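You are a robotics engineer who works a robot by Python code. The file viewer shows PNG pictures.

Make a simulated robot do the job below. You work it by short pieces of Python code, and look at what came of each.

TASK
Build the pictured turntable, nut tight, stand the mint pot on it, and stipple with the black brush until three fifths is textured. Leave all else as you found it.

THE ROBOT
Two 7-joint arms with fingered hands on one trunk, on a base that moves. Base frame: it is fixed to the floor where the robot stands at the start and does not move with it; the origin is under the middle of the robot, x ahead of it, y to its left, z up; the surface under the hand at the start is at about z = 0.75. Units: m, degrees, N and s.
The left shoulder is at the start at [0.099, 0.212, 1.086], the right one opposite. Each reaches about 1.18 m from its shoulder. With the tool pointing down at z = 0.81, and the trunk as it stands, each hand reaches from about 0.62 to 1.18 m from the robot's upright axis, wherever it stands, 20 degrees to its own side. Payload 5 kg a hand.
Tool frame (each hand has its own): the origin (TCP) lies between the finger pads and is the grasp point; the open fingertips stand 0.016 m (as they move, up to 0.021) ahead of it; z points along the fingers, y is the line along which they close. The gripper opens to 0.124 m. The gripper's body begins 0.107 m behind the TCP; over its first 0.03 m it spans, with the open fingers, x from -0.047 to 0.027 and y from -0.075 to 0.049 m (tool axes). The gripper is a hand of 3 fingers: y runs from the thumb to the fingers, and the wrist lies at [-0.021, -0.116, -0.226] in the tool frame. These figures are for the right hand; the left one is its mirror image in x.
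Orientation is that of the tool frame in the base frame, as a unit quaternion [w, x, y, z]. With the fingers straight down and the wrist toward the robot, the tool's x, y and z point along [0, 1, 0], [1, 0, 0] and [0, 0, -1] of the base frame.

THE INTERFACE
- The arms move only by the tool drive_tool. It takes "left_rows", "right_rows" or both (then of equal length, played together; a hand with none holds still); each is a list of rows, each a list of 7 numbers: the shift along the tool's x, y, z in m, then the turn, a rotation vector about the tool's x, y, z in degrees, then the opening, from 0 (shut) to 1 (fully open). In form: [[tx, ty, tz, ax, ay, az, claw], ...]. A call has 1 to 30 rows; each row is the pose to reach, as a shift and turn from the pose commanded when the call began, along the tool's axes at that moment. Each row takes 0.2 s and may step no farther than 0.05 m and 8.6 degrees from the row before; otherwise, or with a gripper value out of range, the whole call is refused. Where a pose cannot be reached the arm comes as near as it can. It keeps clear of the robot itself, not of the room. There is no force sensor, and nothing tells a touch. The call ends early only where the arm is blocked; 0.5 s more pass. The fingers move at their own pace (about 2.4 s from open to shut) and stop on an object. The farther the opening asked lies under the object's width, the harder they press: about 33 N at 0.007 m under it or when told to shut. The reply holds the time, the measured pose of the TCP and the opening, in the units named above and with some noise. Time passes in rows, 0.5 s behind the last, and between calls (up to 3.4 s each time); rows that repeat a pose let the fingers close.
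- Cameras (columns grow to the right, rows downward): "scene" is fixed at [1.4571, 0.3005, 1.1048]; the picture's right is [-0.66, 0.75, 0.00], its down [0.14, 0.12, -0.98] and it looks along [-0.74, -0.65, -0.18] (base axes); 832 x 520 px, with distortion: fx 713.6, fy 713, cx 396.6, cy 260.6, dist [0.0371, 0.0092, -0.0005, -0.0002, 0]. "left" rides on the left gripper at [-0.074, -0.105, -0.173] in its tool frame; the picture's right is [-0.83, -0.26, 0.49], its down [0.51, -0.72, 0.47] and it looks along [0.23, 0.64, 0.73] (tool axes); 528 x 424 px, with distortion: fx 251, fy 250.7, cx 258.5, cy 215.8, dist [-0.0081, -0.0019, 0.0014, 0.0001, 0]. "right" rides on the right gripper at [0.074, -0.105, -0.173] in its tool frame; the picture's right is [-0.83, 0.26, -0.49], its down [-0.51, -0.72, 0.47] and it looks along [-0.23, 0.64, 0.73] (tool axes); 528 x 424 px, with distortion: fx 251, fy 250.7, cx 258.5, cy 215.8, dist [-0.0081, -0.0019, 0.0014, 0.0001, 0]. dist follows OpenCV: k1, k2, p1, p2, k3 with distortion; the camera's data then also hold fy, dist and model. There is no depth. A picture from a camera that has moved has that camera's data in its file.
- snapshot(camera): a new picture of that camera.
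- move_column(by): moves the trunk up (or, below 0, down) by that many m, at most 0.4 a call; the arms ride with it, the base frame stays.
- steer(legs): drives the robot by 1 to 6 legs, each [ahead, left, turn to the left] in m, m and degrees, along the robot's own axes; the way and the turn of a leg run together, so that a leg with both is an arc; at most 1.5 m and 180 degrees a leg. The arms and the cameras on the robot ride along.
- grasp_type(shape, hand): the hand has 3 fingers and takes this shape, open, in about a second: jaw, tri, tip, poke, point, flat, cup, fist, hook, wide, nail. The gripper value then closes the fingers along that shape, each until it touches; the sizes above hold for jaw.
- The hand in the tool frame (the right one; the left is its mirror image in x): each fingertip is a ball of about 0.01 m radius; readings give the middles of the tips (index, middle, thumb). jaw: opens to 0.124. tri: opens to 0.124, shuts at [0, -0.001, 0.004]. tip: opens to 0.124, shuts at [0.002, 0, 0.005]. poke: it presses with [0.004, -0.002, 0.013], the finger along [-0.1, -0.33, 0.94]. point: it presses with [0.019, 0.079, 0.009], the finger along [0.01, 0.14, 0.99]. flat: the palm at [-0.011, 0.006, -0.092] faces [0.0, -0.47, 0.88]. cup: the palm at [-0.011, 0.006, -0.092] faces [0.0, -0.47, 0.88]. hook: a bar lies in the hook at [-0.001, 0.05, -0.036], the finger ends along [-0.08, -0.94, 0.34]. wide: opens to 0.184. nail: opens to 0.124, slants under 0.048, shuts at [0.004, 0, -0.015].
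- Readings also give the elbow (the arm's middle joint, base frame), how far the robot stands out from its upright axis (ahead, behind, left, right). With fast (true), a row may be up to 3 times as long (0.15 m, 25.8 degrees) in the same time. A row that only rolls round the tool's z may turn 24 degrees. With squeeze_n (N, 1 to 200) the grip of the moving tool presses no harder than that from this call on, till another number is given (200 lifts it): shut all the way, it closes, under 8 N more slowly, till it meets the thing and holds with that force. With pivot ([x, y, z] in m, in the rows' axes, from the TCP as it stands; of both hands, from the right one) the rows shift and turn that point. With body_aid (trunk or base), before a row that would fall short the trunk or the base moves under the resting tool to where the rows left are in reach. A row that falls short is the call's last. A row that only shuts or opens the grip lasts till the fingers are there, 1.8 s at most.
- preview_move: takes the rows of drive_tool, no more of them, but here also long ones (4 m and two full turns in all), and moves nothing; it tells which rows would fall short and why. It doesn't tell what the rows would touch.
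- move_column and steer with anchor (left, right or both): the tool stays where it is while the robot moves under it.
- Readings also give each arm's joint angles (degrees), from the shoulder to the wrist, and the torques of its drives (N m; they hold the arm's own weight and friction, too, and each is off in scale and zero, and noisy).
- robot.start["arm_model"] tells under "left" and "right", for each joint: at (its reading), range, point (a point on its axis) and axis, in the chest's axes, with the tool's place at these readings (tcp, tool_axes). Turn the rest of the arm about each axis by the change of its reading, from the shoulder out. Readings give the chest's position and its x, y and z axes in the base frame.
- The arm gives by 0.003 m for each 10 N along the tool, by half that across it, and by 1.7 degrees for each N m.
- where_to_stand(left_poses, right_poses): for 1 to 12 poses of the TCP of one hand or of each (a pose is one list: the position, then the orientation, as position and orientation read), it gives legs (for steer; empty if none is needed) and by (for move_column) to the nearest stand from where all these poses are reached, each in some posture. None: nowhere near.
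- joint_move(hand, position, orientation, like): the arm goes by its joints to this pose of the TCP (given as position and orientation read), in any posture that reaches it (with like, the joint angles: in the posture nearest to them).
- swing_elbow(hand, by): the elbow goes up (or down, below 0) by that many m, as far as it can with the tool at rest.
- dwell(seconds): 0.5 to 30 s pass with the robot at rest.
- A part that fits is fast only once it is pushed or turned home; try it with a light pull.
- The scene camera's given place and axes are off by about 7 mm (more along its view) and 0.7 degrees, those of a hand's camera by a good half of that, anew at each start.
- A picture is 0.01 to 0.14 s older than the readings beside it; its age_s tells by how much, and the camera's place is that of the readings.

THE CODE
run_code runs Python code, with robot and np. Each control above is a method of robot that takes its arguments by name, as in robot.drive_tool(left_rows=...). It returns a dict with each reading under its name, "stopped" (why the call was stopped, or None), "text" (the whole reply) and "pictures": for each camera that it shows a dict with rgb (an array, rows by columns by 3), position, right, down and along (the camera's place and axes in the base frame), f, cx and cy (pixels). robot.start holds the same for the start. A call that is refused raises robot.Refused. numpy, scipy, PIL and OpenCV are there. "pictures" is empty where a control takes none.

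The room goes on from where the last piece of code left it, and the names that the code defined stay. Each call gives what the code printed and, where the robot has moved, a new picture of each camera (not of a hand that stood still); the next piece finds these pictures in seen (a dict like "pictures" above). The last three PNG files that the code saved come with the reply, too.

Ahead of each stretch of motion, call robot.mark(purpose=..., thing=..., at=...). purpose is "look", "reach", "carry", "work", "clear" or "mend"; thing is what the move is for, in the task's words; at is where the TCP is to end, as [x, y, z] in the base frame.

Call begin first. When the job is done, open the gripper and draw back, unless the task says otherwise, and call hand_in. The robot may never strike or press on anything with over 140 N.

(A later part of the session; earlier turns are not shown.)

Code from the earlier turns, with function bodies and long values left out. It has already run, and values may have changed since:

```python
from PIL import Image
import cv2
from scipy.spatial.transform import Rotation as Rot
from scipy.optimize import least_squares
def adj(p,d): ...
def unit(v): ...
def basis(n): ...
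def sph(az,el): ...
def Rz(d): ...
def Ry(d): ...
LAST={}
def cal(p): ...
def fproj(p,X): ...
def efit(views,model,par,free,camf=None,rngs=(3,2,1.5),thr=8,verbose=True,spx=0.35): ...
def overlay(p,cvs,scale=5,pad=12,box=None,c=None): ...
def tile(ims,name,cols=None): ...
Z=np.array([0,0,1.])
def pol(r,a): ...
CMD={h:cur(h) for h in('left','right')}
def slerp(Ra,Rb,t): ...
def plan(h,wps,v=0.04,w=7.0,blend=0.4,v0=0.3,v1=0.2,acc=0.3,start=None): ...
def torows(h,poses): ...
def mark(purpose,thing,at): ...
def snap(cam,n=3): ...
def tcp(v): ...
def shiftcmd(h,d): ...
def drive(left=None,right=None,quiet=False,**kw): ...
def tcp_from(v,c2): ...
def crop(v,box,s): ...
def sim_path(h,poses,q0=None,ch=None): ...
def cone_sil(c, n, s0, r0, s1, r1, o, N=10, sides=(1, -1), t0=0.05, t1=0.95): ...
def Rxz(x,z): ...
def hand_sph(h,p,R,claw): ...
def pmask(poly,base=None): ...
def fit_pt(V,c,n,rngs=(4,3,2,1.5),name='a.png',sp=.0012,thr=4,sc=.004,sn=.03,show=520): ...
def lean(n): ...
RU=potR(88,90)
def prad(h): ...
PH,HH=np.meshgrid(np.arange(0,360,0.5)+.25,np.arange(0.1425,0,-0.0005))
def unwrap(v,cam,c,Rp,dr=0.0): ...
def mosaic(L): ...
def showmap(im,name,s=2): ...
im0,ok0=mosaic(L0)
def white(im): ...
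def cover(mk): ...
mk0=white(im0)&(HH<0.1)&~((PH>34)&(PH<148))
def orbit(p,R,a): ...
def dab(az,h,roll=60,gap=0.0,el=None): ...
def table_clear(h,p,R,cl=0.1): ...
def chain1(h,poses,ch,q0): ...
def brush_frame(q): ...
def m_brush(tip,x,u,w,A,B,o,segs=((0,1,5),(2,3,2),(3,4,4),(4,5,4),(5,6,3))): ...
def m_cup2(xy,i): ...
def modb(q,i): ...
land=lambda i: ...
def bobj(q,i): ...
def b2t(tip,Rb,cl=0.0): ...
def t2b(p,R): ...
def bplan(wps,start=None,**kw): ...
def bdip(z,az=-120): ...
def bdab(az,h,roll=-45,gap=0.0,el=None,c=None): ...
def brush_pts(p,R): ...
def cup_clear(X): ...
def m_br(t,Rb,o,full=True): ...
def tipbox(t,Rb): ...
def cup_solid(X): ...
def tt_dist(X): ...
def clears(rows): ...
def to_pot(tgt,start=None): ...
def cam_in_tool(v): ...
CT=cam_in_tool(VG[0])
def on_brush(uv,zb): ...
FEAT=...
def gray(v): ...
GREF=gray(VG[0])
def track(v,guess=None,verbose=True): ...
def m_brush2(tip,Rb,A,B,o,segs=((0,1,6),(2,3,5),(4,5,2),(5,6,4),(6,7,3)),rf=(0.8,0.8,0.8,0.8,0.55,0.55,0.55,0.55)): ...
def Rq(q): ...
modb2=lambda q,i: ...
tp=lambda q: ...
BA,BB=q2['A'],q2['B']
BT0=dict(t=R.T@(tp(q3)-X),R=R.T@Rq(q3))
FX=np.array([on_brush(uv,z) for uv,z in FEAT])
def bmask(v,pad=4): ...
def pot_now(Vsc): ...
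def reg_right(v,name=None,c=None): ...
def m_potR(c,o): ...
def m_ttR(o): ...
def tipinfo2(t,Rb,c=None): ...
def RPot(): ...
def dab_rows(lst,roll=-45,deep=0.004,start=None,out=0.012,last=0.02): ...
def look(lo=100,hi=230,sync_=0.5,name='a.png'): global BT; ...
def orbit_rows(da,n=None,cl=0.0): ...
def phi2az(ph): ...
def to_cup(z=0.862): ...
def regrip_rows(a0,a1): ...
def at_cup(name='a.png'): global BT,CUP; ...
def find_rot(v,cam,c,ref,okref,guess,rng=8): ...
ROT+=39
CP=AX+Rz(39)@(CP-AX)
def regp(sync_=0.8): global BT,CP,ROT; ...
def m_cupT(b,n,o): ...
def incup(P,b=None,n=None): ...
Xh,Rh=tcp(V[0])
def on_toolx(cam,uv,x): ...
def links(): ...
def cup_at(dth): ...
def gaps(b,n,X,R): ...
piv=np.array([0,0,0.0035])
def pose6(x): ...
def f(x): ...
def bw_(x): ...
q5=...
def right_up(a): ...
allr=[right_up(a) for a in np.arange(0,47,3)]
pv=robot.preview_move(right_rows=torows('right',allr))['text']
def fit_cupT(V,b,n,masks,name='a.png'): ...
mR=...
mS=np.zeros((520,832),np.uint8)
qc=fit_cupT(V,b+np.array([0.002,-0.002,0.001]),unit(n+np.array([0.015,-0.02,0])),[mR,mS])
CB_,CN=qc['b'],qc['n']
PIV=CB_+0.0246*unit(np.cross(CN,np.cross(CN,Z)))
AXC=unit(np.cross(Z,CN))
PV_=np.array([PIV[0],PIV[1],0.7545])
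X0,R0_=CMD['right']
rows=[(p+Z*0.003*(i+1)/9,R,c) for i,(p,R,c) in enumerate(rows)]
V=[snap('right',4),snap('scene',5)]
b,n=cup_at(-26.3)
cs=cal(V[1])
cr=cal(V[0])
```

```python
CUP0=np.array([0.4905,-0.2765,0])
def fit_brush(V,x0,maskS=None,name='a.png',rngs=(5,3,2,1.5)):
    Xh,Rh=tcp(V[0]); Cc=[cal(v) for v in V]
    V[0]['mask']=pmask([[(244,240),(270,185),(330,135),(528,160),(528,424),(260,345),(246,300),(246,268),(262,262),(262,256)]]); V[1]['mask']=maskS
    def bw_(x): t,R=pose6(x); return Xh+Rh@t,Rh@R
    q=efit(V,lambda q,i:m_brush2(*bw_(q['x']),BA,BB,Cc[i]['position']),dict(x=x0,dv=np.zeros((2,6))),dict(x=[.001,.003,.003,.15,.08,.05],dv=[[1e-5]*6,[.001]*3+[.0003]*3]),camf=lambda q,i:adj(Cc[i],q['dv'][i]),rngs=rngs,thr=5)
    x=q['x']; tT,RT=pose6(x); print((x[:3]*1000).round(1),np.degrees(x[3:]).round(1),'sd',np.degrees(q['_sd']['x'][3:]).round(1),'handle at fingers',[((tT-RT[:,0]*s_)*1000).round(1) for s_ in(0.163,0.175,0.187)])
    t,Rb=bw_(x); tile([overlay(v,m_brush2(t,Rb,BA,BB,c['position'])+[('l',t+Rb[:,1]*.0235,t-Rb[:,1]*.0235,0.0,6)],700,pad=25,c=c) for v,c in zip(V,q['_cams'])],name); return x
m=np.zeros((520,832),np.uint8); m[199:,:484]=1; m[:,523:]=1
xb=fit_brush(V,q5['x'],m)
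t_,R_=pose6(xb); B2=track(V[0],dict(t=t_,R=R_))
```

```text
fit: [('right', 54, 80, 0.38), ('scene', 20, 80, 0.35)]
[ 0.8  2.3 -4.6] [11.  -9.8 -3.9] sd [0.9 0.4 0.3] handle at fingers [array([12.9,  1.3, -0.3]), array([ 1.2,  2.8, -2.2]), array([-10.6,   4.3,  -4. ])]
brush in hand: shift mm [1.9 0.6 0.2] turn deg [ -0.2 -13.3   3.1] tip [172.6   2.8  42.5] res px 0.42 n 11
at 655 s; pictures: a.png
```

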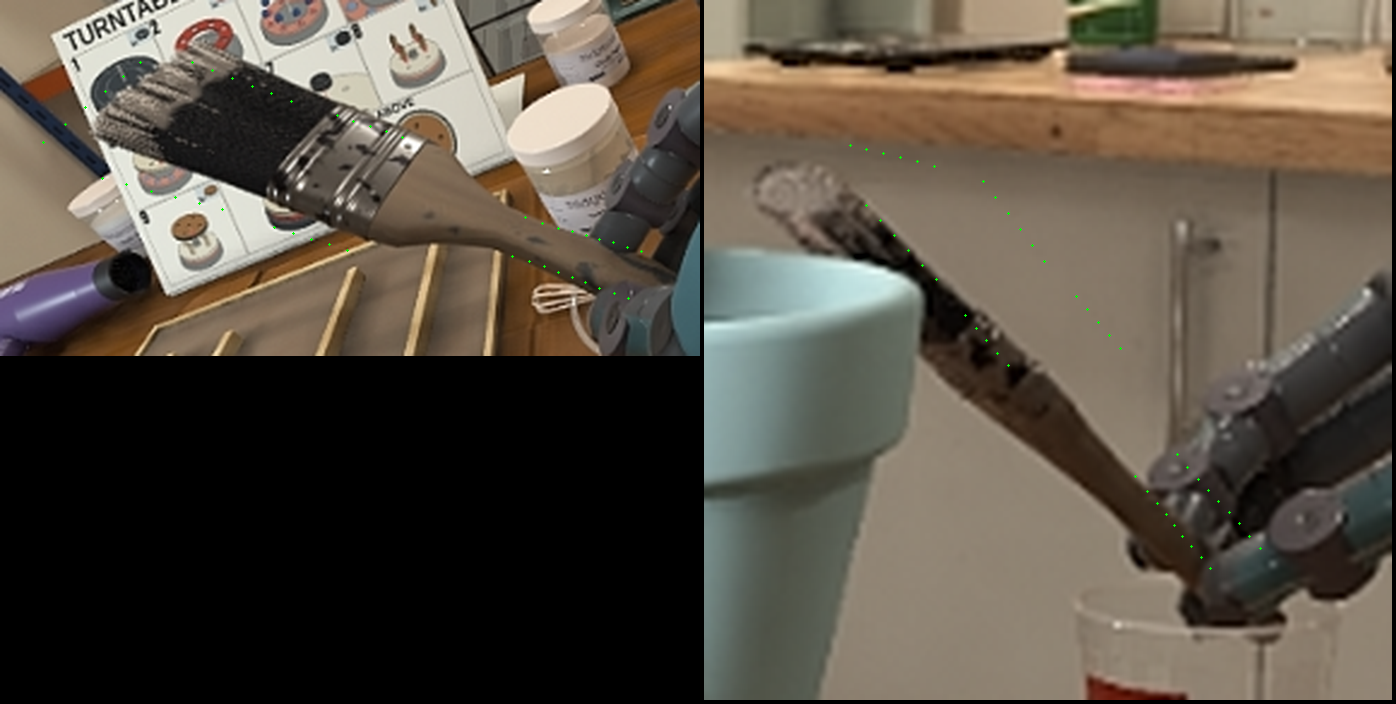

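```python
def x_of(B):
    Rr=B['R']@BT0['R'].T; return np.r_[B['t']-piv-Rr@(BT0['t']-piv),Rot.from_matrix(Rr).as_rotvec()]
B2=track(V[0],B2)
x0=x_of(B2); x0[3]=np.radians(-15)
xb=fit_brush(V,x0,m,rngs=(6,5,3,2,1.5))
```

```text
brush in hand: shift mm [1.9 0.4 0.1] turn deg [  1.1 -13.4   3.3] tip [172.5   2.8  42.8] res px 0.36 n 11
fit: [('right', 52, 80, 0.31), ('scene', 40, 80, 0.22)]
[1.8 1.8 3.3] [-11.8 -13.3   2.4] sd [1.  0.3 0.2] handle at fingers [array([13.9,  2.1,  8.5]), array([2.2, 1.9, 5.7]), array([-9.5,  1.6,  2.9])]
at 655 s; pictures: a.png
```

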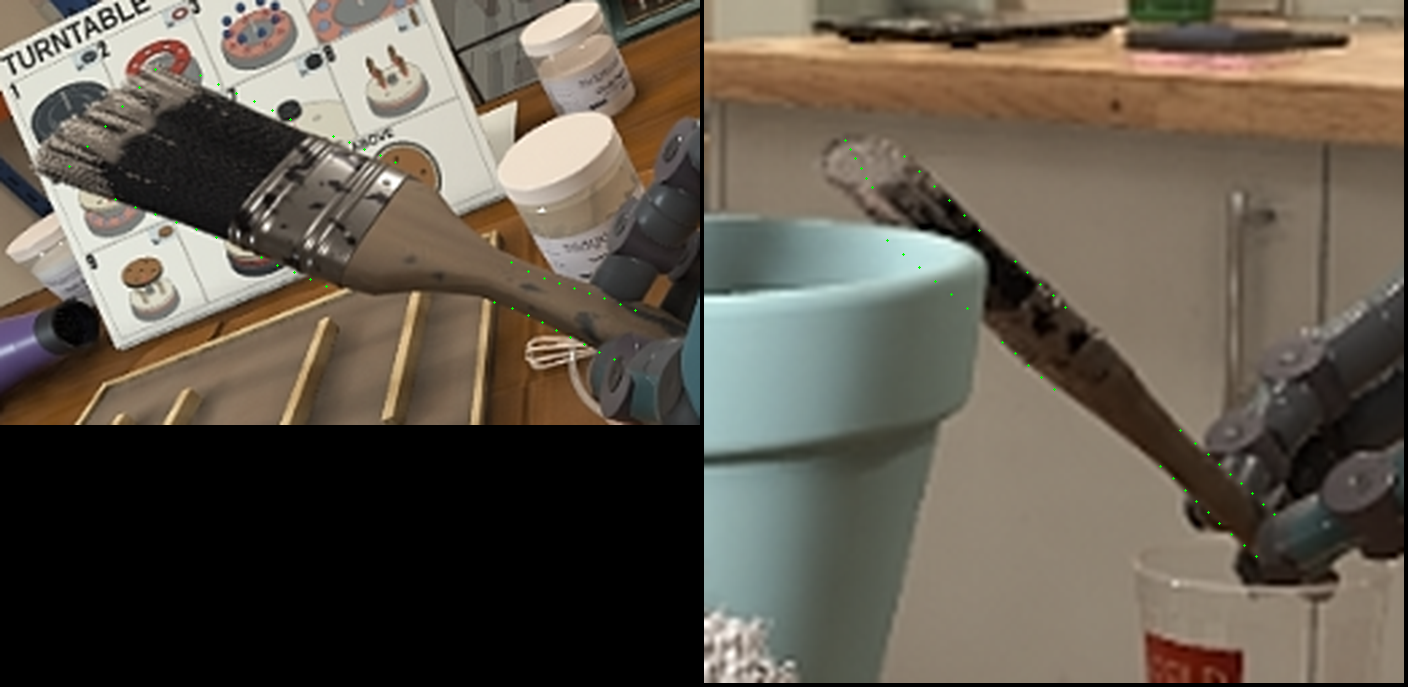

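```python
def feats(v,B):
    g=gray(v); U=fproj(CT,B['t']+FX@B['R'].T); M=[]; Wt=[]
    for (uv,_),u in zip(FEAT,U):
        T=cv2.getRectSubPix(GREF,(15,15),(float(uv[0]),float(uv[1]))); S_=cv2.getRectSubPix(g,(31,31),(float(u[0]),float(u[1])))
        r=cv2.matchTemplate(S_,T,cv2.TM_CCOEFF_NORMED); j,i=np.unravel_index(r.argmax(),r.shape); d=np.array([i-8.,j-8.])
        if 0<i<16 and 0<j<16:
            d[0]+=0.5*(r[j,i-1]-r[j,i+1])/(r[j,i-1]-2*r[j,i]+r[j,i+1]); d[1]+=0.5*(r[j-1,i]-r[j+1,i])/(r[j-1,i]-2*r[j,i]+r[j+1,i])
        M.append(u+d); Wt.append(max(0,r.max()-0.35)/0.4)
    return np.array(M),np.array(Wt)
M,Wt=feats(V[0],B2); print(Wt.round(2))
def f(x):
    t,R=pose6(x); e=(fproj(CT,t+FX@R.T)-M)*Wt[:,None]/0.3; return np.r_[e.ravel(),x[:3]/0.005,x[3:]/0.4]
s=least_squares(f,x_of(B2),x_scale=[.001]*3+[.01]*3,loss='soft_l1'); Jm=s.jac; print((s.x[:3]*1000).round(1),np.degrees(s.x[3:]).round(1),np.median(np.abs(s.fun[:-6]))*.3,(np.sqrt(np.diag(np.linalg.inv(Jm.T@Jm)))*[1000,1000,1000,57,57,57]).round(1))
xb=fit_brush(V,s.x,m,rngs=(3,2,1.5))
```

```text
[0.64 1.05 0.84 0.98 0.58 0.6  0.61 1.06 1.15 1.19 1.24]
[1.8 0.7 1.2] [  3.6 -12.8   3.2] 0.2530947622296177 [0.2 0.8 1.4 2.3 0.9 0.5]
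fit: [('right', 64, 80, 0.15), ('scene', 34, 80, 0.15)]
[2.  2.1 3.3] [  2.4 -13.6   3.4] sd [0.8 0.3 0.2] handle at fingers [array([14.1,  2.6,  8.5]), array([2.4, 2.5, 5.7]), array([-9.3,  2.4,  2.9])]
at 655 s; pictures: a.png
```

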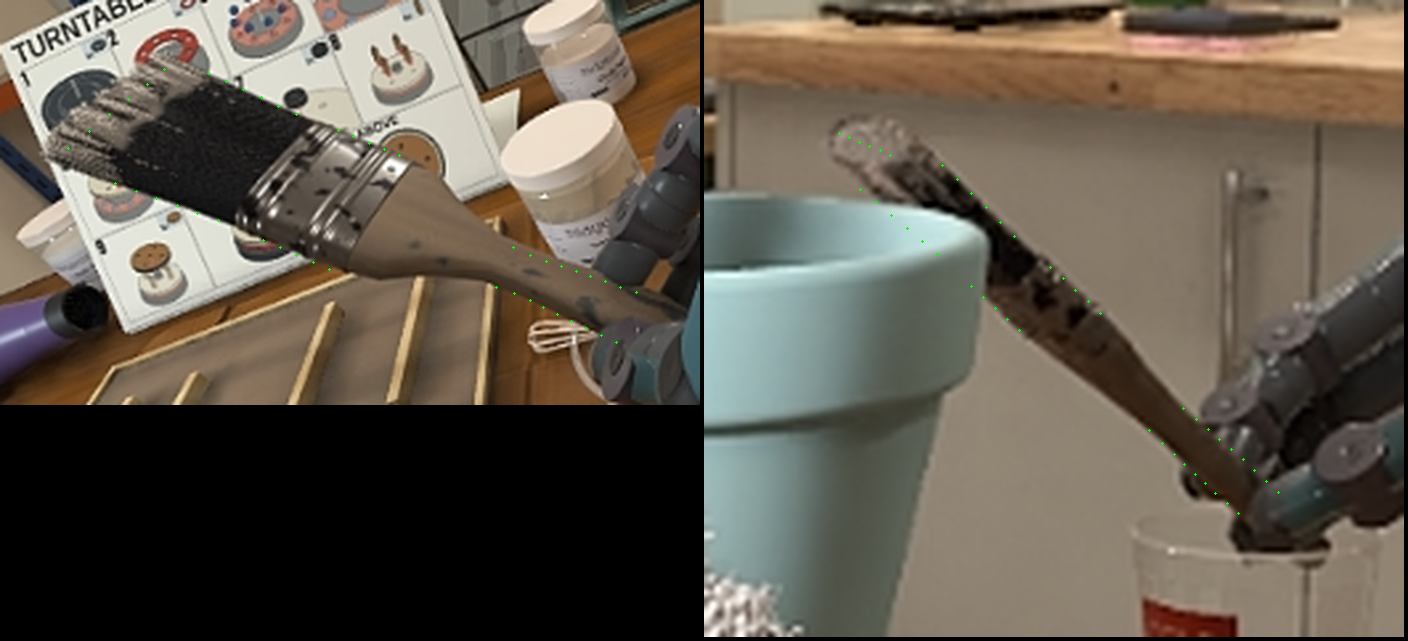

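```python
t_,R_=pose6(xb); BT=dict(t=t_,R=R_); CUP=np.array([0.4768,-0.2865,0])
def blay(az,up=0.0,s=0.0967,lat=0.0): return (CUP+pol(s,az)+pol(lat,az+90)+Z*(0.8903+up),Rxz(sph(az,1.94),-Z))
def safe(rows,skip=0,hc=8,bc=1.5,hp=20,bp=-6,bt=3,ht=15):
    dense=[]
    for a,b in zip(([CMD['right']+(0,)]+rows)[skip:-1],rows[skip:]): dense+=[(a[0]+(b[0]-a[0])*k,slerp(a[1],b[1],k),0) for k in(0.5,1)]
    c=clears(dense); print(len(rows),{k:float(v) for k,v in c.items()})
    assert all(v>=l for v,l in zip(c.values(),(hc,bc,hp,bp,bt,ht))),'too close'
    t=robot.preview_move(right_rows=torows('right',rows[::-1][::max(1,int(np.ceil(len(rows)/28)))][::-1]))['text']; assert 'every row' in t,t
LAZ=10; p,R=CMD['right']; e=b2t(*blay(LAZ,0.007))
rows=plan('right',[(p+Z*0.045,R),(e[0]+Z*0.045+np.array([0.012,0,0]),slerp(R,e[1],0.9)),(e[0]+Z*0.012,e[1]),e],v=0.022,w=6.5,blend=0.3)
print([round((cup_solid(hand_sph('right',*r[:2],0.15)[0])-hand_sph('right',*r[:2],0.15)[1]).min()*1000) for r in rows],[round(cup_clear(brush_pts(*r[:2]))*1000) for r in rows])
safe(rows,skip=4,hc=5)
for k,(q_,e_,m_,pts) in enumerate(sim_path('right',rows)):
    if k%4==0 or k==len(rows)-1: print(rows[k][0].round(3),q_.round(),round(e_,4),round(m_),pts[3].round(2),pts[5].round(2))
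```

```text
[-6, 6, 25, 34, 36, 37, 39, 42, 44, 47, 52, 43, 34, 28, 26] [11, 16, 26, 35, 34, 35, 38, 44, 52, 62, 59, 40, 23, 12, 8]
15 {'hand-cup': 26.0, 'brush-cup': 8.0, 'hand-pot': 257.0, 'brush-pot': 131.0, 'brush-tt': 180.0, 'hand-table': 124.0}
[ 0.488 -0.274  0.895] [ 50.  46. -51. 103.   7. -34. 113.] 0.0 41 [0.13 0.3  1.03] [ 0.39 -0.06  1.  ]
[ 0.469 -0.28   0.936] [ 63.  52. -61. 103.  24. -33.  99.] 0.0 41 [0.09 0.26 1.1 ] [ 0.36 -0.09  1.06]
[ 0.43  -0.291  0.939] [ 85.  55. -82.  95.  58. -31.  60.] 0.0 49 [0.08 0.22 1.2 ] [ 0.31 -0.15  1.11]
[ 0.396 -0.298  0.91 ] [ 92.  51. -89.  87.  77. -37.  29.] 0.0 57 [0.09 0.19 1.22] [ 0.3  -0.19  1.12]
[ 0.396 -0.298  0.896] [ 91.  51. -89.  86.  77. -36.  28.] 0.0 58 [0.1  0.19 1.22] [ 0.29 -0.2   1.11]
at 657 s; pictures: scene
```

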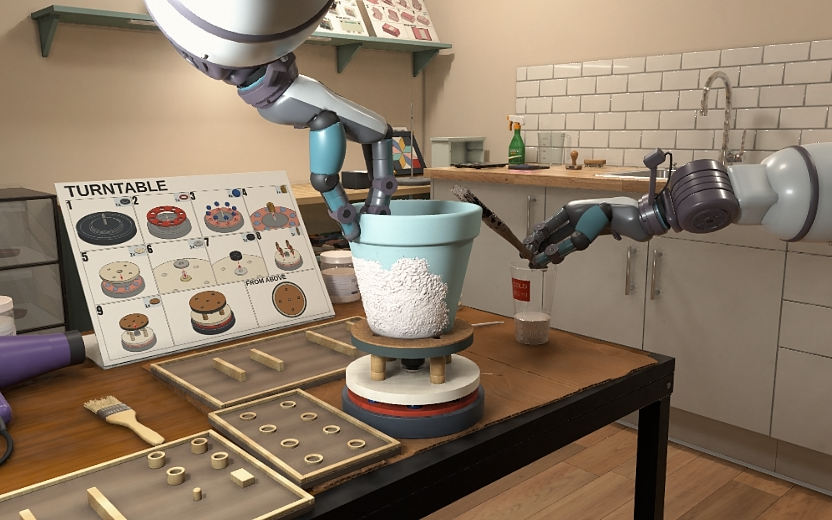

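```python
_s=np.arange(0,0.2051,0.005); _a=np.interp(_s,[0,.05,.094,.128,.14,.18,.205],[.0235,.0212,.022,.0065,.0058,.0085,.007]); _b=np.interp(_s,[0,.05,.094,.128,.205],[.009,.0075,.0078,.0055,.0056])
BPTS=np.array([(-s,sy*a,sz*b*(1 if sy==0 else 0.85)) for s,a,b in zip(_s,_a,_b) for sy in(1,0,-1) for sz in(1,-1)])
def brush_pts(p,R): t,Rb=t2b(p,R); return t+BPTS@Rb.T
safe(rows,skip=4,hc=5)
mark('mend','black brush',e[0])
drive(right=rows)
V=[snap('right',5),snap('scene',5)]; print(LAST['right_fingertips'])
def fit_lay(V,x0,name='a.png',rngs=(4,2.5,1.5),maskS=None):
    global CUP
    B=track(V[0],dict(zip('tR',pose6(x0)))); Xh,Rh=tcp(V[0]); Cc=[cal(v) for v in V]
    V[0]['mask']=pmask([[(244,240),(270,185),(330,135),(528,160),(528,424),(260,345),(246,300),(246,268),(262,262),(262,256)]]); V[1]['mask']=maskS
    def hand(q): return tcp_from(V[0],adj(Cc[0],q['dv'][0]))
    def bw_(q): X,R=hand(q); t,Rr=pose6(q['x']); return X+R@t,R@Rr
    def mod(q,i):
        o=Cc[i]['position']; cv=m_brush2(*bw_(q),BA,BB,o)+m_cup2(q['xy'],0)[1:]+cone_sil(np.r_[q['xy'],0.7545],Z,0,0.0255,0.036,0.029,o,5)
        return cv+(m_ttR(o)[:2] if i==0 else [])
    q=efit(V,mod,dict(x=x0,xy=CUP[:2],dv=np.zeros((2,6))),dict(x=[.001,.002,.002,.05,.04,.03],xy=.002,dv=[[.0015]*3+[.001]*3,[.0003]*6]),camf=lambda q,i:adj(Cc[i],q['dv'][i]),rngs=rngs,thr=5)
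    CUP=np.r_[q['xy'],0]; t,Rb=bw_(q); x=q['x']; X,R=hand(q); v=CUP-t; v[2]=0; u=unit(np.r_[Rb[:2,0],0])
    print('cup',CUP[:2],'in hand',(x[:3]*1000).round(1),np.degrees(x[3:]).round(1),'| az',round(np.degrees(np.arctan2(Rb[1,0],Rb[0,0])),1),'el',round(np.degrees(np.arcsin(Rb[2,0])),1),'roll',round(np.degrees(np.arcsin(Rb[2,1])),1),'s of cup',round(-v@u,4),'lat',round(-v@np.cross(Z,u),4),'height at s=.06,.135 over rest',[round(((t-Rb[:,0]*s_)[2]-(0.8903-0.0339*s_))*1000,1) for s_ in(.06,.135)],'true-cmd',((X-CMD['right'][0])*1000).round(1))
    tile([overlay(v_,mod(q,i)[:15],700,pad=25,c=c) for i,(v_,c) in enumerate(zip(V,q['_cams']))],name); q['hand']=(X,R); q['brush']=(t,Rb); return q
ql=fit_lay(V,xb)
```

```text
15 {'hand-cup': 26.0, 'brush-cup': 8.0, 'hand-pot': 257.0, 'brush-pot': 131.0, 'brush-tt': 180.0, 'hand-table': 124.0}
t=660.1 right at [ 0.3973 -0.2972  0.8978] err mm [1.8 1.  1.6] deg [-0.1  0.2 -0. ] w 0.0135 q [ 90.  51. -87.  87.  75. -37.  29.] el [0.1  0.19 1.21]
[[0.0117, 0.0165, 0.0056], [-0.0136, 0.0148, 0.0044], [0.0006, -0.0124, 0.0015]]
brush in hand: shift mm [ 1.8  0.7 -0.2] turn deg [  1.2 -15.5   1.9] tip [171.   -1.2  48.6] res px 0.28 n 11
fit: [('right', 101, 244, 0.31), ('scene', 137, 154, 0.22)]
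cup [ 0.4793 -0.2857] in hand [2.2 1.4 2.6] [  7.7 -16.5   5. ] | az 9.1 el -1.1 roll -5.5 s of cup 0.0956 lat -0.0017 height at s=.06,.135 over rest [np.float64(5.1), np.float64(9.1)] true-cmd [ 1.5 -0.4  3.6]
at 660 s; pictures: scene, right, a.png
```

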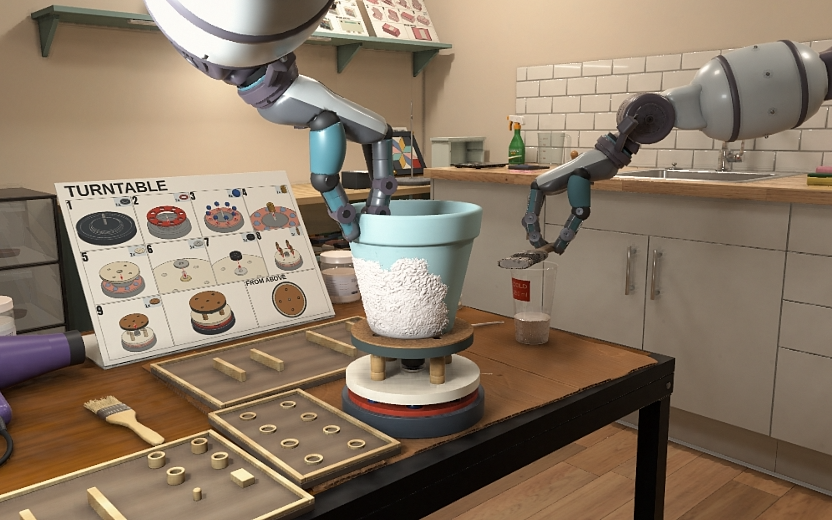

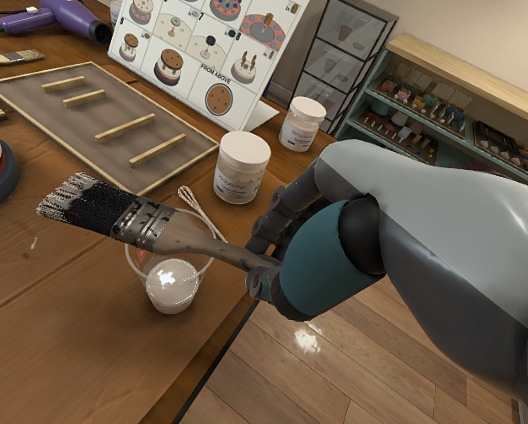

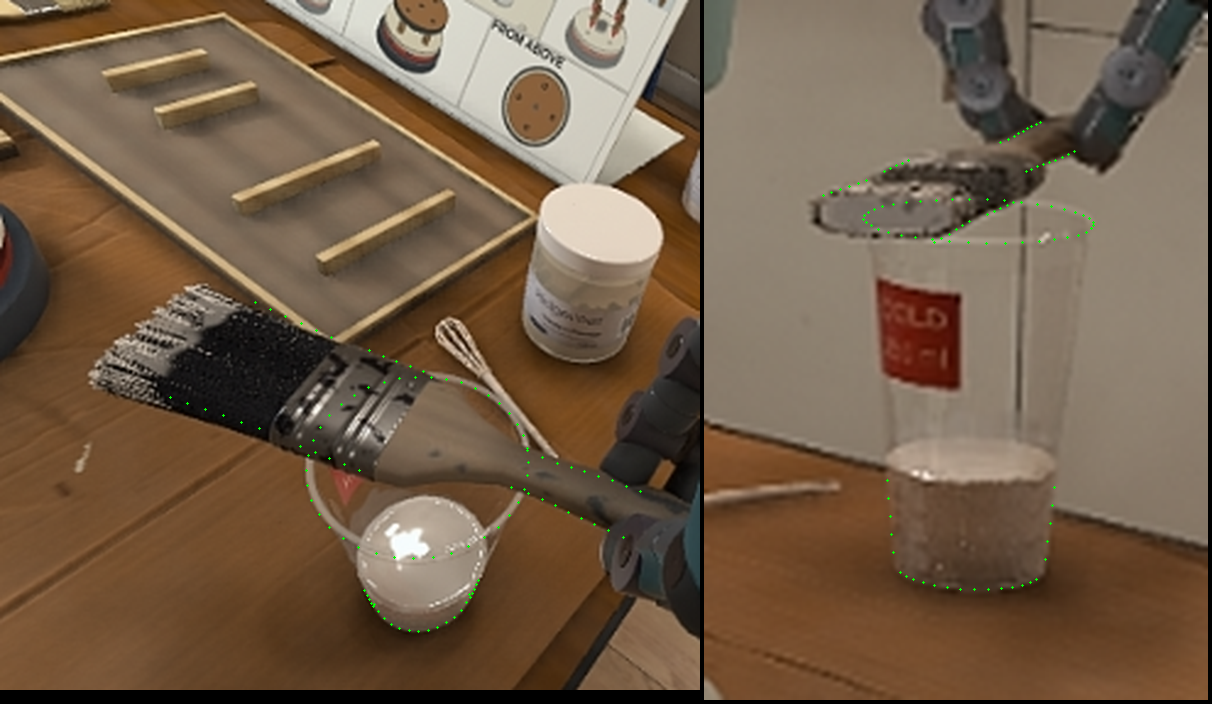

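```python
B2=track(V[0],dict(zip('tR',pose6(xb)))); B2=track(V[0],B2); x0=x_of(B2); x0[1]+=0.001; x0[2]+=0.002
ql=fit_lay(V,x0,rngs=(2.5,1.5,1.2))
```

```text
brush in hand: shift mm [ 1.8  0.7 -0.2] turn deg [  1.2 -15.5   1.9] tip [171.   -1.2  48.6] res px 0.28 n 11
brush in hand: shift mm [ 1.7  0.8 -0.1] turn deg [  1.5 -15.3   1.8] tip [171.   -1.7  48.2] res px 0.21 n 11
brush in hand: shift mm [ 1.7  0.7 -0.1] turn deg [  1.7 -15.3   1.9] tip [171.   -1.5  48.2] res px 0.33 n 11
fit: [('right', 112, 244, 0.3), ('scene', 118, 154, 0.18)]
cup [ 0.4798 -0.2855] in hand [1.9 1.4 1.6] [  7.6 -15.1   2.3] | az 11.7 el 0.5 roll -5.0 s of cup 0.0952 lat 0.0018 height at s=.06,.135 over rest [np.float64(8.0), np.float64(9.9)] true-cmd [ 2.2 -0.3  2.4]
at 660 s; pictures: a.png
```

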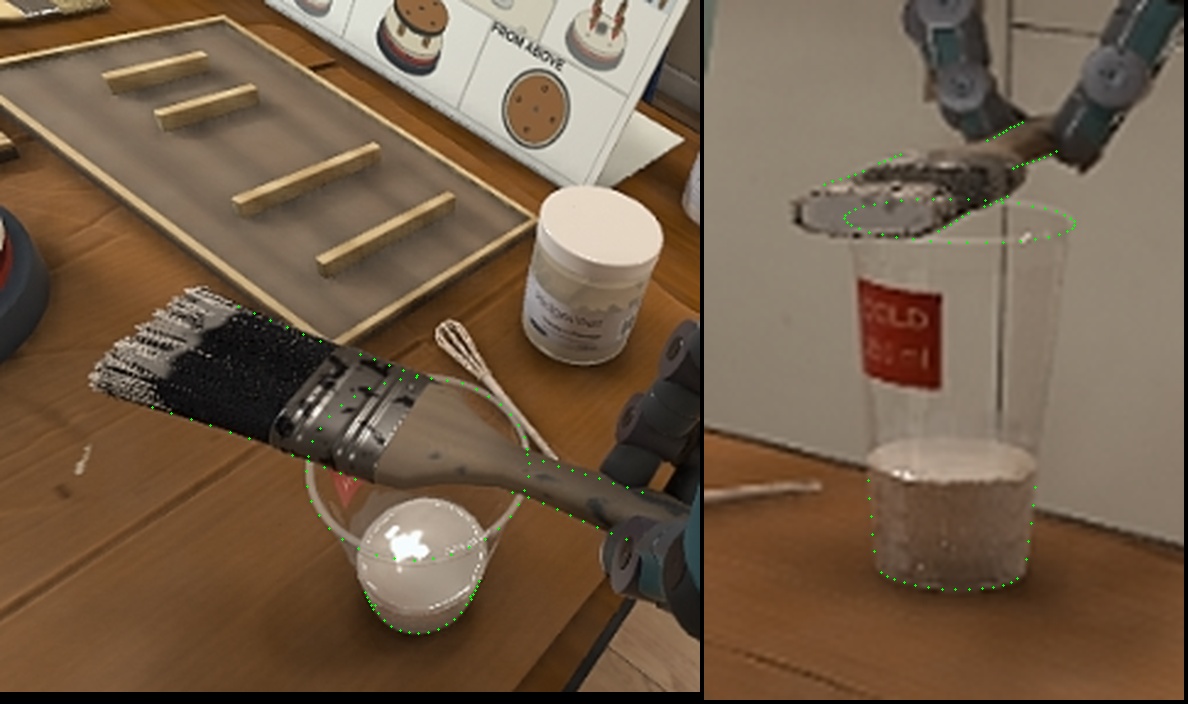

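```python
x=ql['x'].copy(); x[3]=np.radians(6); BT=dict(zip('tR',pose6(x))); shiftcmd('right',0.8*(ql['hand'][0]-CMD['right'][0]))
rows=bplan([blay(11,0.0005)],v=0.005,w=2); safe(rows,bc=-2)
drive(right=rows)
V=[snap('right',5),snap('scene',5)]; B2=track(V[0]); x0=x_of(B2); x0[1:3]+=[0.0007,0.0015]
ql=fit_lay(V,x0,rngs=(2.5,1.5,1.2))
```

```text
5 {'hand-cup': 24.0, 'brush-cup': 2.0, 'hand-pot': 331.0, 'brush-pot': 190.0, 'brush-tt': 176.0, 'hand-table': 116.0}
t=661.7 right at [ 0.3995 -0.2978  0.8866] err mm [ 0.1  1.1 -1.3] deg [-0.2 -0.3  0.1] w 0.0135 q [ 88.  52. -86.  87.  73. -32.  30.] el [0.09 0.2  1.2 ]
brush in hand: shift mm [1.6 0.7 0.1] turn deg [  2.1 -15.6   1.9] tip [170.7  -1.7  49.1] res px 0.22 n 11
brush in hand: shift mm [ 1.7  0.5 -0.2] turn deg [  1.9 -15.8   2. ] tip [170.6  -1.5  49.4] res px 0.18 n 11
fit: [('right', 116, 244, 0.25), ('scene', 101, 154, 0.29)]
cup [ 0.4797 -0.2853] in hand [ 1.9  0.2 -0.7] [  4.4 -16.2   2.6] | az 10.6 el 1.0 roll 1.6 s of cup 0.0969 lat 0.0007 height at s=.06,.135 over rest [np.float64(-0.6), np.float64(0.5)] true-cmd [ 0.7  0.2 -1.4]
at 662 s; pictures: scene, right, a.png
```

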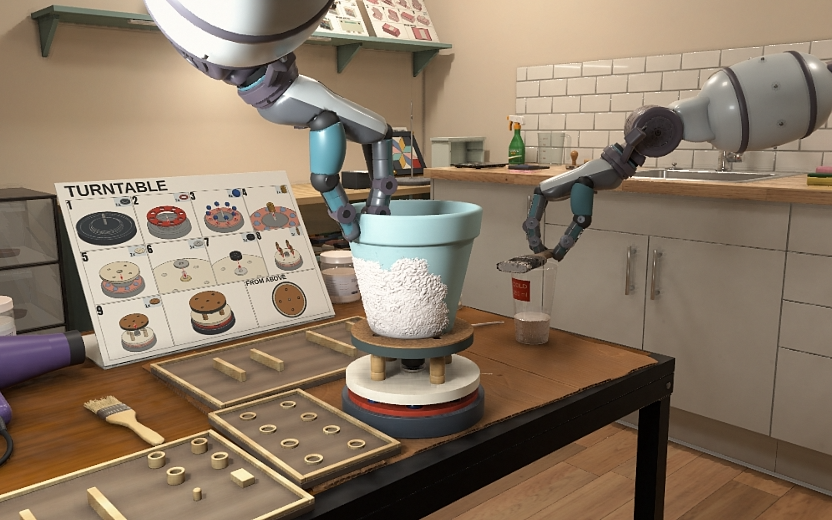

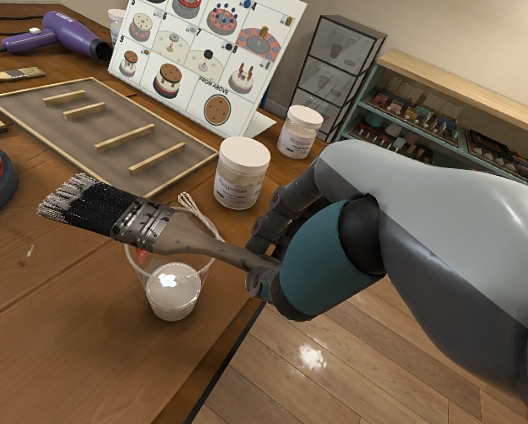

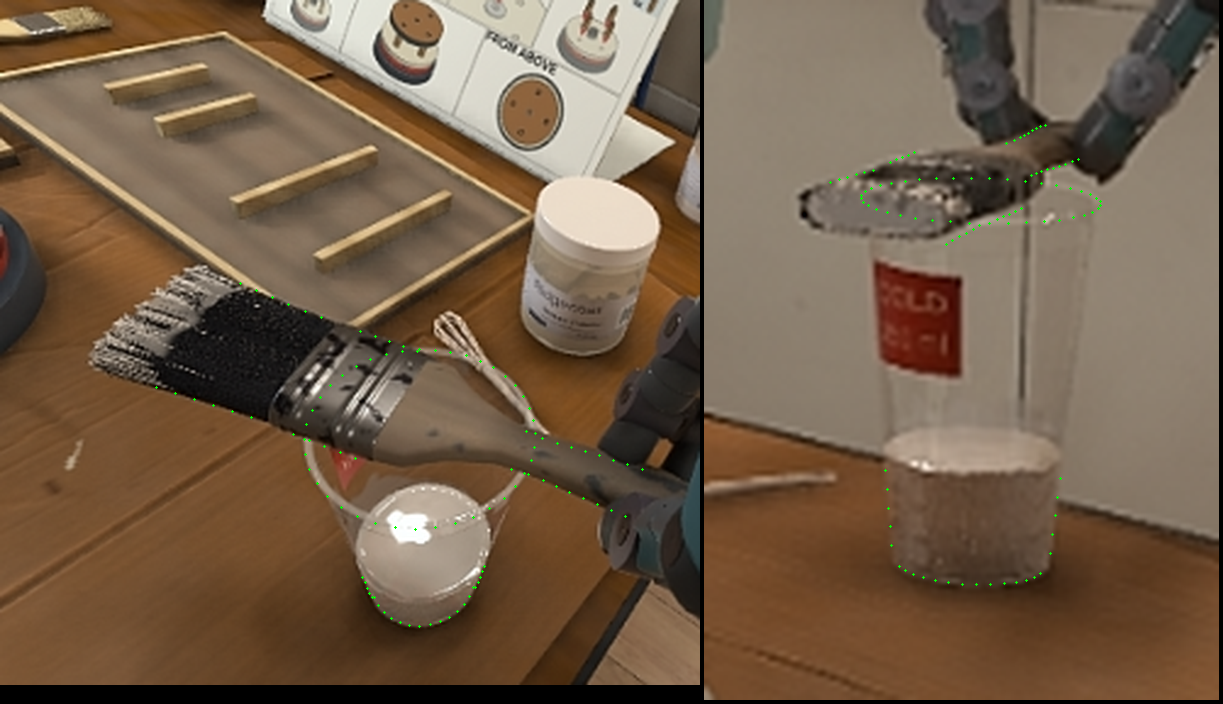

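```python
p,R=CMD['right']; drive(right=[(p,R,0.14),(p,R,0.2),(p,R,0.27)])
V=[snap('right',5),snap('scene',5)]; B2=track(V[0]); B2=track(V[0],B2); x0=x_of(B2); x0[1:3]+=[0.0005,0.001]
ql=fit_lay(V,x0,rngs=(3,2,1.5,1.2)); print(LAST['right_fingertips'])
```

```text
t=663.6 right at [ 0.3996 -0.2977  0.8869] err mm [ 0.2  1.2 -1. ] deg [-0.1 -0.4  0. ] w 0.0307 q [ 88.  52. -86.  87.  73. -32.  30.] el [0.09 0.2  1.2 ]
brush in hand: shift mm [1.7 0.7 0. ] turn deg [  2.5 -15.8   0.5] tip [170.6  -6.   49.4] res px 0.2 n 11
brush in hand: shift mm [ 1.7  0.5 -0.3] turn deg [  2.2 -16.    0.6] tip [170.4  -5.9  49.7] res px 0.16 n 11
brush in hand: shift mm [ 1.7  0.6 -0.2] turn deg [  2.2 -16.    0.6] tip [170.4  -5.7  50. ] res px 0.19 n 11
fit: [('right', 112, 244, 0.3), ('scene', 128, 154, 0.24)]
cup [ 0.4798 -0.2852] in hand [ 1.8  0.2 -0.7] [  8.  -15.5   1.1] | az 12.5 el 1.8 roll -1.6 s of cup 0.0971 lat 0.003 height at s=.06,.135 over rest [np.float64(0.8), np.float64(0.9)] true-cmd [ 1.  -0.  -1.5]
[[0.0124, 0.0256, 0.0045], [-0.0138, 0.0258, 0.0048], [0.0, -0.0268, 0.0038]]
at 664 s; pictures: scene, right, a.png
```

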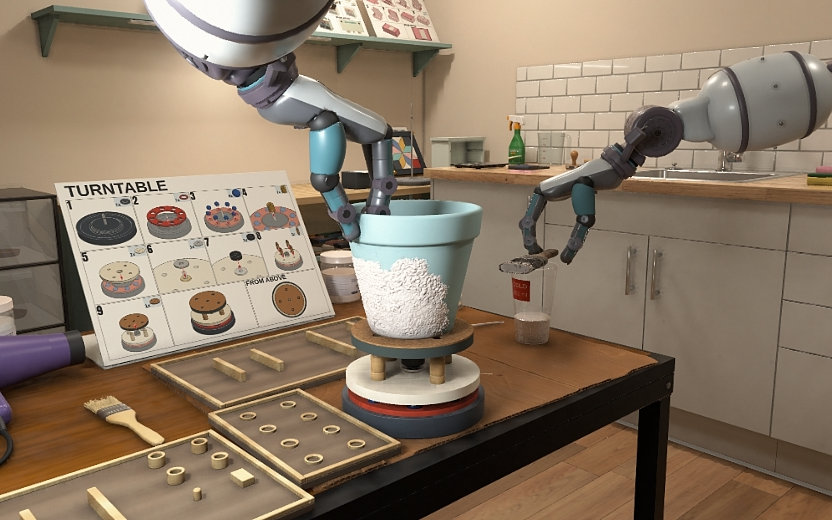

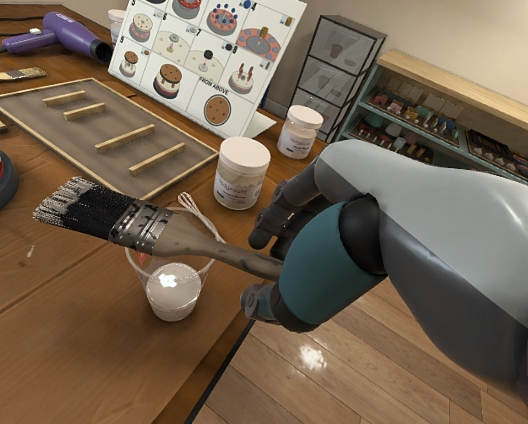

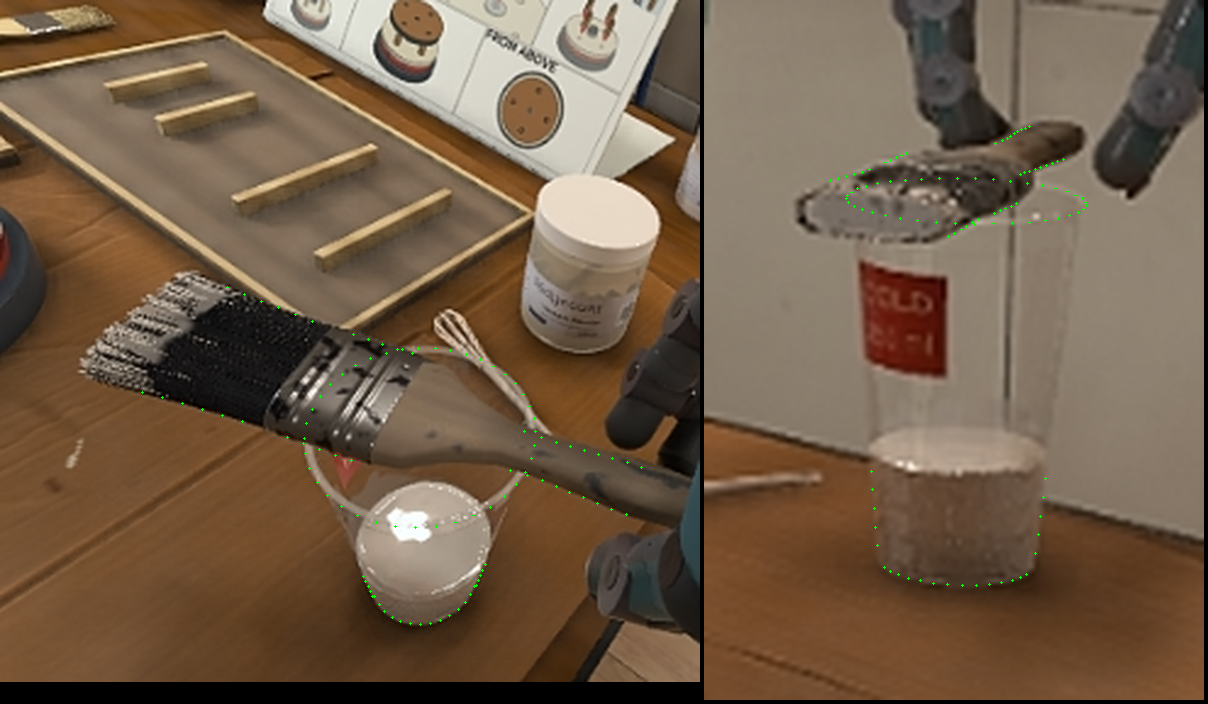

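```python
shiftcmd('right',0.8*(ql['hand'][0]-CMD['right'][0]))
t,Rb=ql['brush']; Rb=Rxz(Rb[:,0],-Z); t=t-Z*0.0004
Rn=Rb@Rz(2.0)@Ry(-1.5); pn=t-Rb[:,0]*0.175-Rn[:,2]*0.0031
drive(right=plan('right',[(pn,Rn,0.27)],v=0.01,w=5))
V=[snap('right',5),snap('scene',5)]
X,R=tcp(V[0]); Bg=dict(t=R.T@(t-X),R=R.T@Rb); B2=track(V[0],Bg); x0=x_of(B2)
ql=fit_lay(V,x0,rngs=(3,2,1.5,1.2)); X,R=ql['hand']; t,Rb=ql['brush']
T=X+np.array(LAST['right_fingertips'])@R.T; print('tips in brush frame (s,y,z) mm',((T-t)@Rb*[-1000,1000,1000]).round(1))
```

```text
t=665.5 right at [ 0.402  -0.2981  0.8893] err mm [-1.1  1.1  1.2] deg [-0.1 -0.1  0.1] w 0.0309 q [ 92.  48. -90.  90.  55. -46.  40.] el [0.11 0.17 1.22]
brush in hand: shift mm [0.7 0.6 2.4] turn deg [-1.2  0.7  0.9] tip [175.7  -4.2   2.4] res px 0.11 n 11
brush in hand: shift mm [0.5 0.2 1.5] turn deg [-1.7  0.1  1.2] tip [175.6  -3.6   3.4] res px 0.12 n 11
fit: [('right', 118, 244, 0.2), ('scene', 133, 154, 0.22)]
cup [ 0.4797 -0.2854] in hand [ 0.9 -0.2  1.1] [3.5 1.3 0.3] | az 12.8 el 1.9 roll -1.8 s of cup 0.0978 lat 0.0032 height at s=.06,.135 over rest [np.float64(0.8), np.float64(0.9)] true-cmd [-0.4 -0.2  0.7]
tips in brush frame (s,y,z) mm [[164.6  25.8   0.5]
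 [190.8  25.    0.1]
 [175.  -27.    1.2]]
at 666 s; pictures: scene, right, a.png
```

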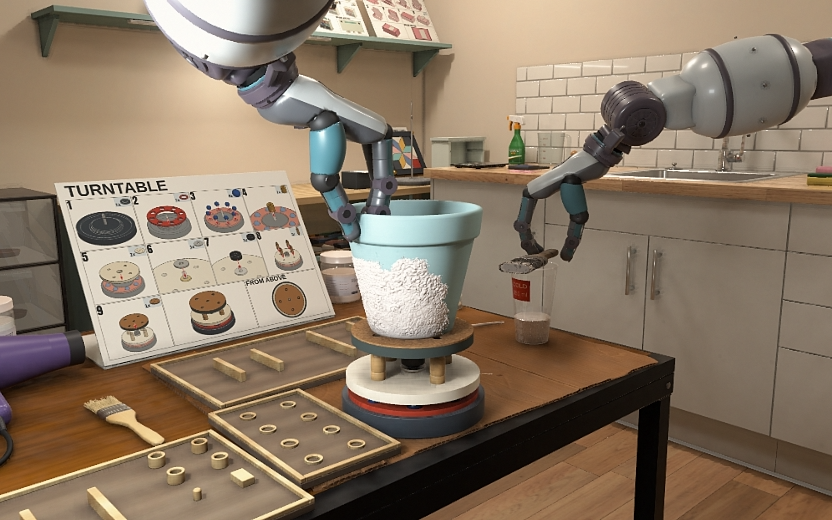

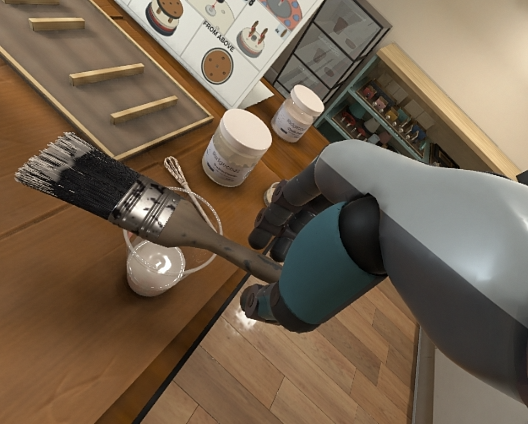

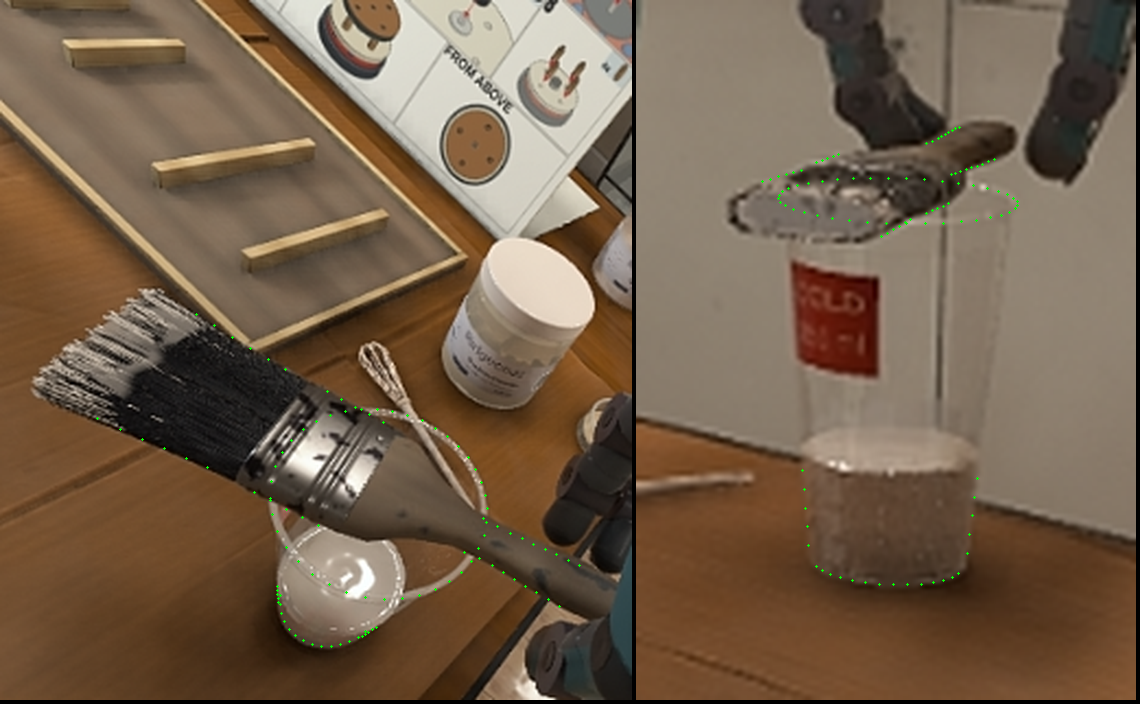

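```python
p,R=CMD['right']; p=p+R[:,0]*0.001-Z*0.0005
drive(right=[(p,R,0.21),(p,R,0.16),(p,R,0.0)],squeeze_n=24)
V=[snap('right',5),snap('scene',5)]; BT=track(V[0],BT0); print(LAST['right_fingertips'])
qq=fit_pt([V[1]],CP,Z,name=None,sc=.002,sn=.005); CP=np.r_[qq['c'][:2],1.0057]
def find_rot(v,cam,c,ref,okref,guess,rng=8):
    best=[]
    for d in np.arange(-rng,rng+.1,0.5):
        im,w=unwrap(v,cam,c,Rz(guess+d)@RU,dr=0.0005); m=(w>250)&okref&(HH<0.1)&(HH>0.008)&((PH<45)|(PH>270)); f=im.astype(float); wh=(f[...,0]-f[...,1])/(f.sum(-1)/3+1)>-0.045
        best.append((round(float(((wh!=ref)&m).sum()/m.sum()),4),float(guess+d)))
    return min(best)
print(find_rot(V[1],qq['_cams'][0],qq['c'],mk0,ok0,ROT))
Image.fromarray(crop(V[1],(325,190,500,450),4)).save('a.png')
vl=snap('left'); Image.fromarray(crop(vl,(180,130,400,370),4)).save('b.png'); print(LAST['left_fingertips'],LAST['left_width'])
```

```text
t=667.2 right at [ 0.4037 -0.2985  0.8882] err mm [-0.4  0.5  0.6] deg [-0.1 -0.1  0.1] w 0.0204 q [ 92.  48. -90.  90.  55. -46.  41.] el [0.11 0.17 1.22]
brush in hand: shift mm [-0.6 -0.2  1.6] turn deg [-0.9  0.5  2.6] tip [174.5   0.3   2.3] res px 0.12 n 11
[[0.0121, 0.0181, 0.0039], [-0.0128, 0.0175, 0.0048], [-0.0004, -0.0152, 0.0022]]
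fit: [('scene', 172, 192, 0.32)]
rim centre [ 0.8298 -0.2425  1.0063] tilt deg [0.07 0.15] axis [ 0.8245 -0.2446] foot-seat mm [5.1 1.8 4. ]
(0.0904, 67.0)
[[-0.0117, 0.0075, 0.0039], [0.0112, 0.0081, 0.004], [0.0, -0.0114, 0.0019]] 0.0019
at 667 s; pictures: scene, right, a.png, b.png
```

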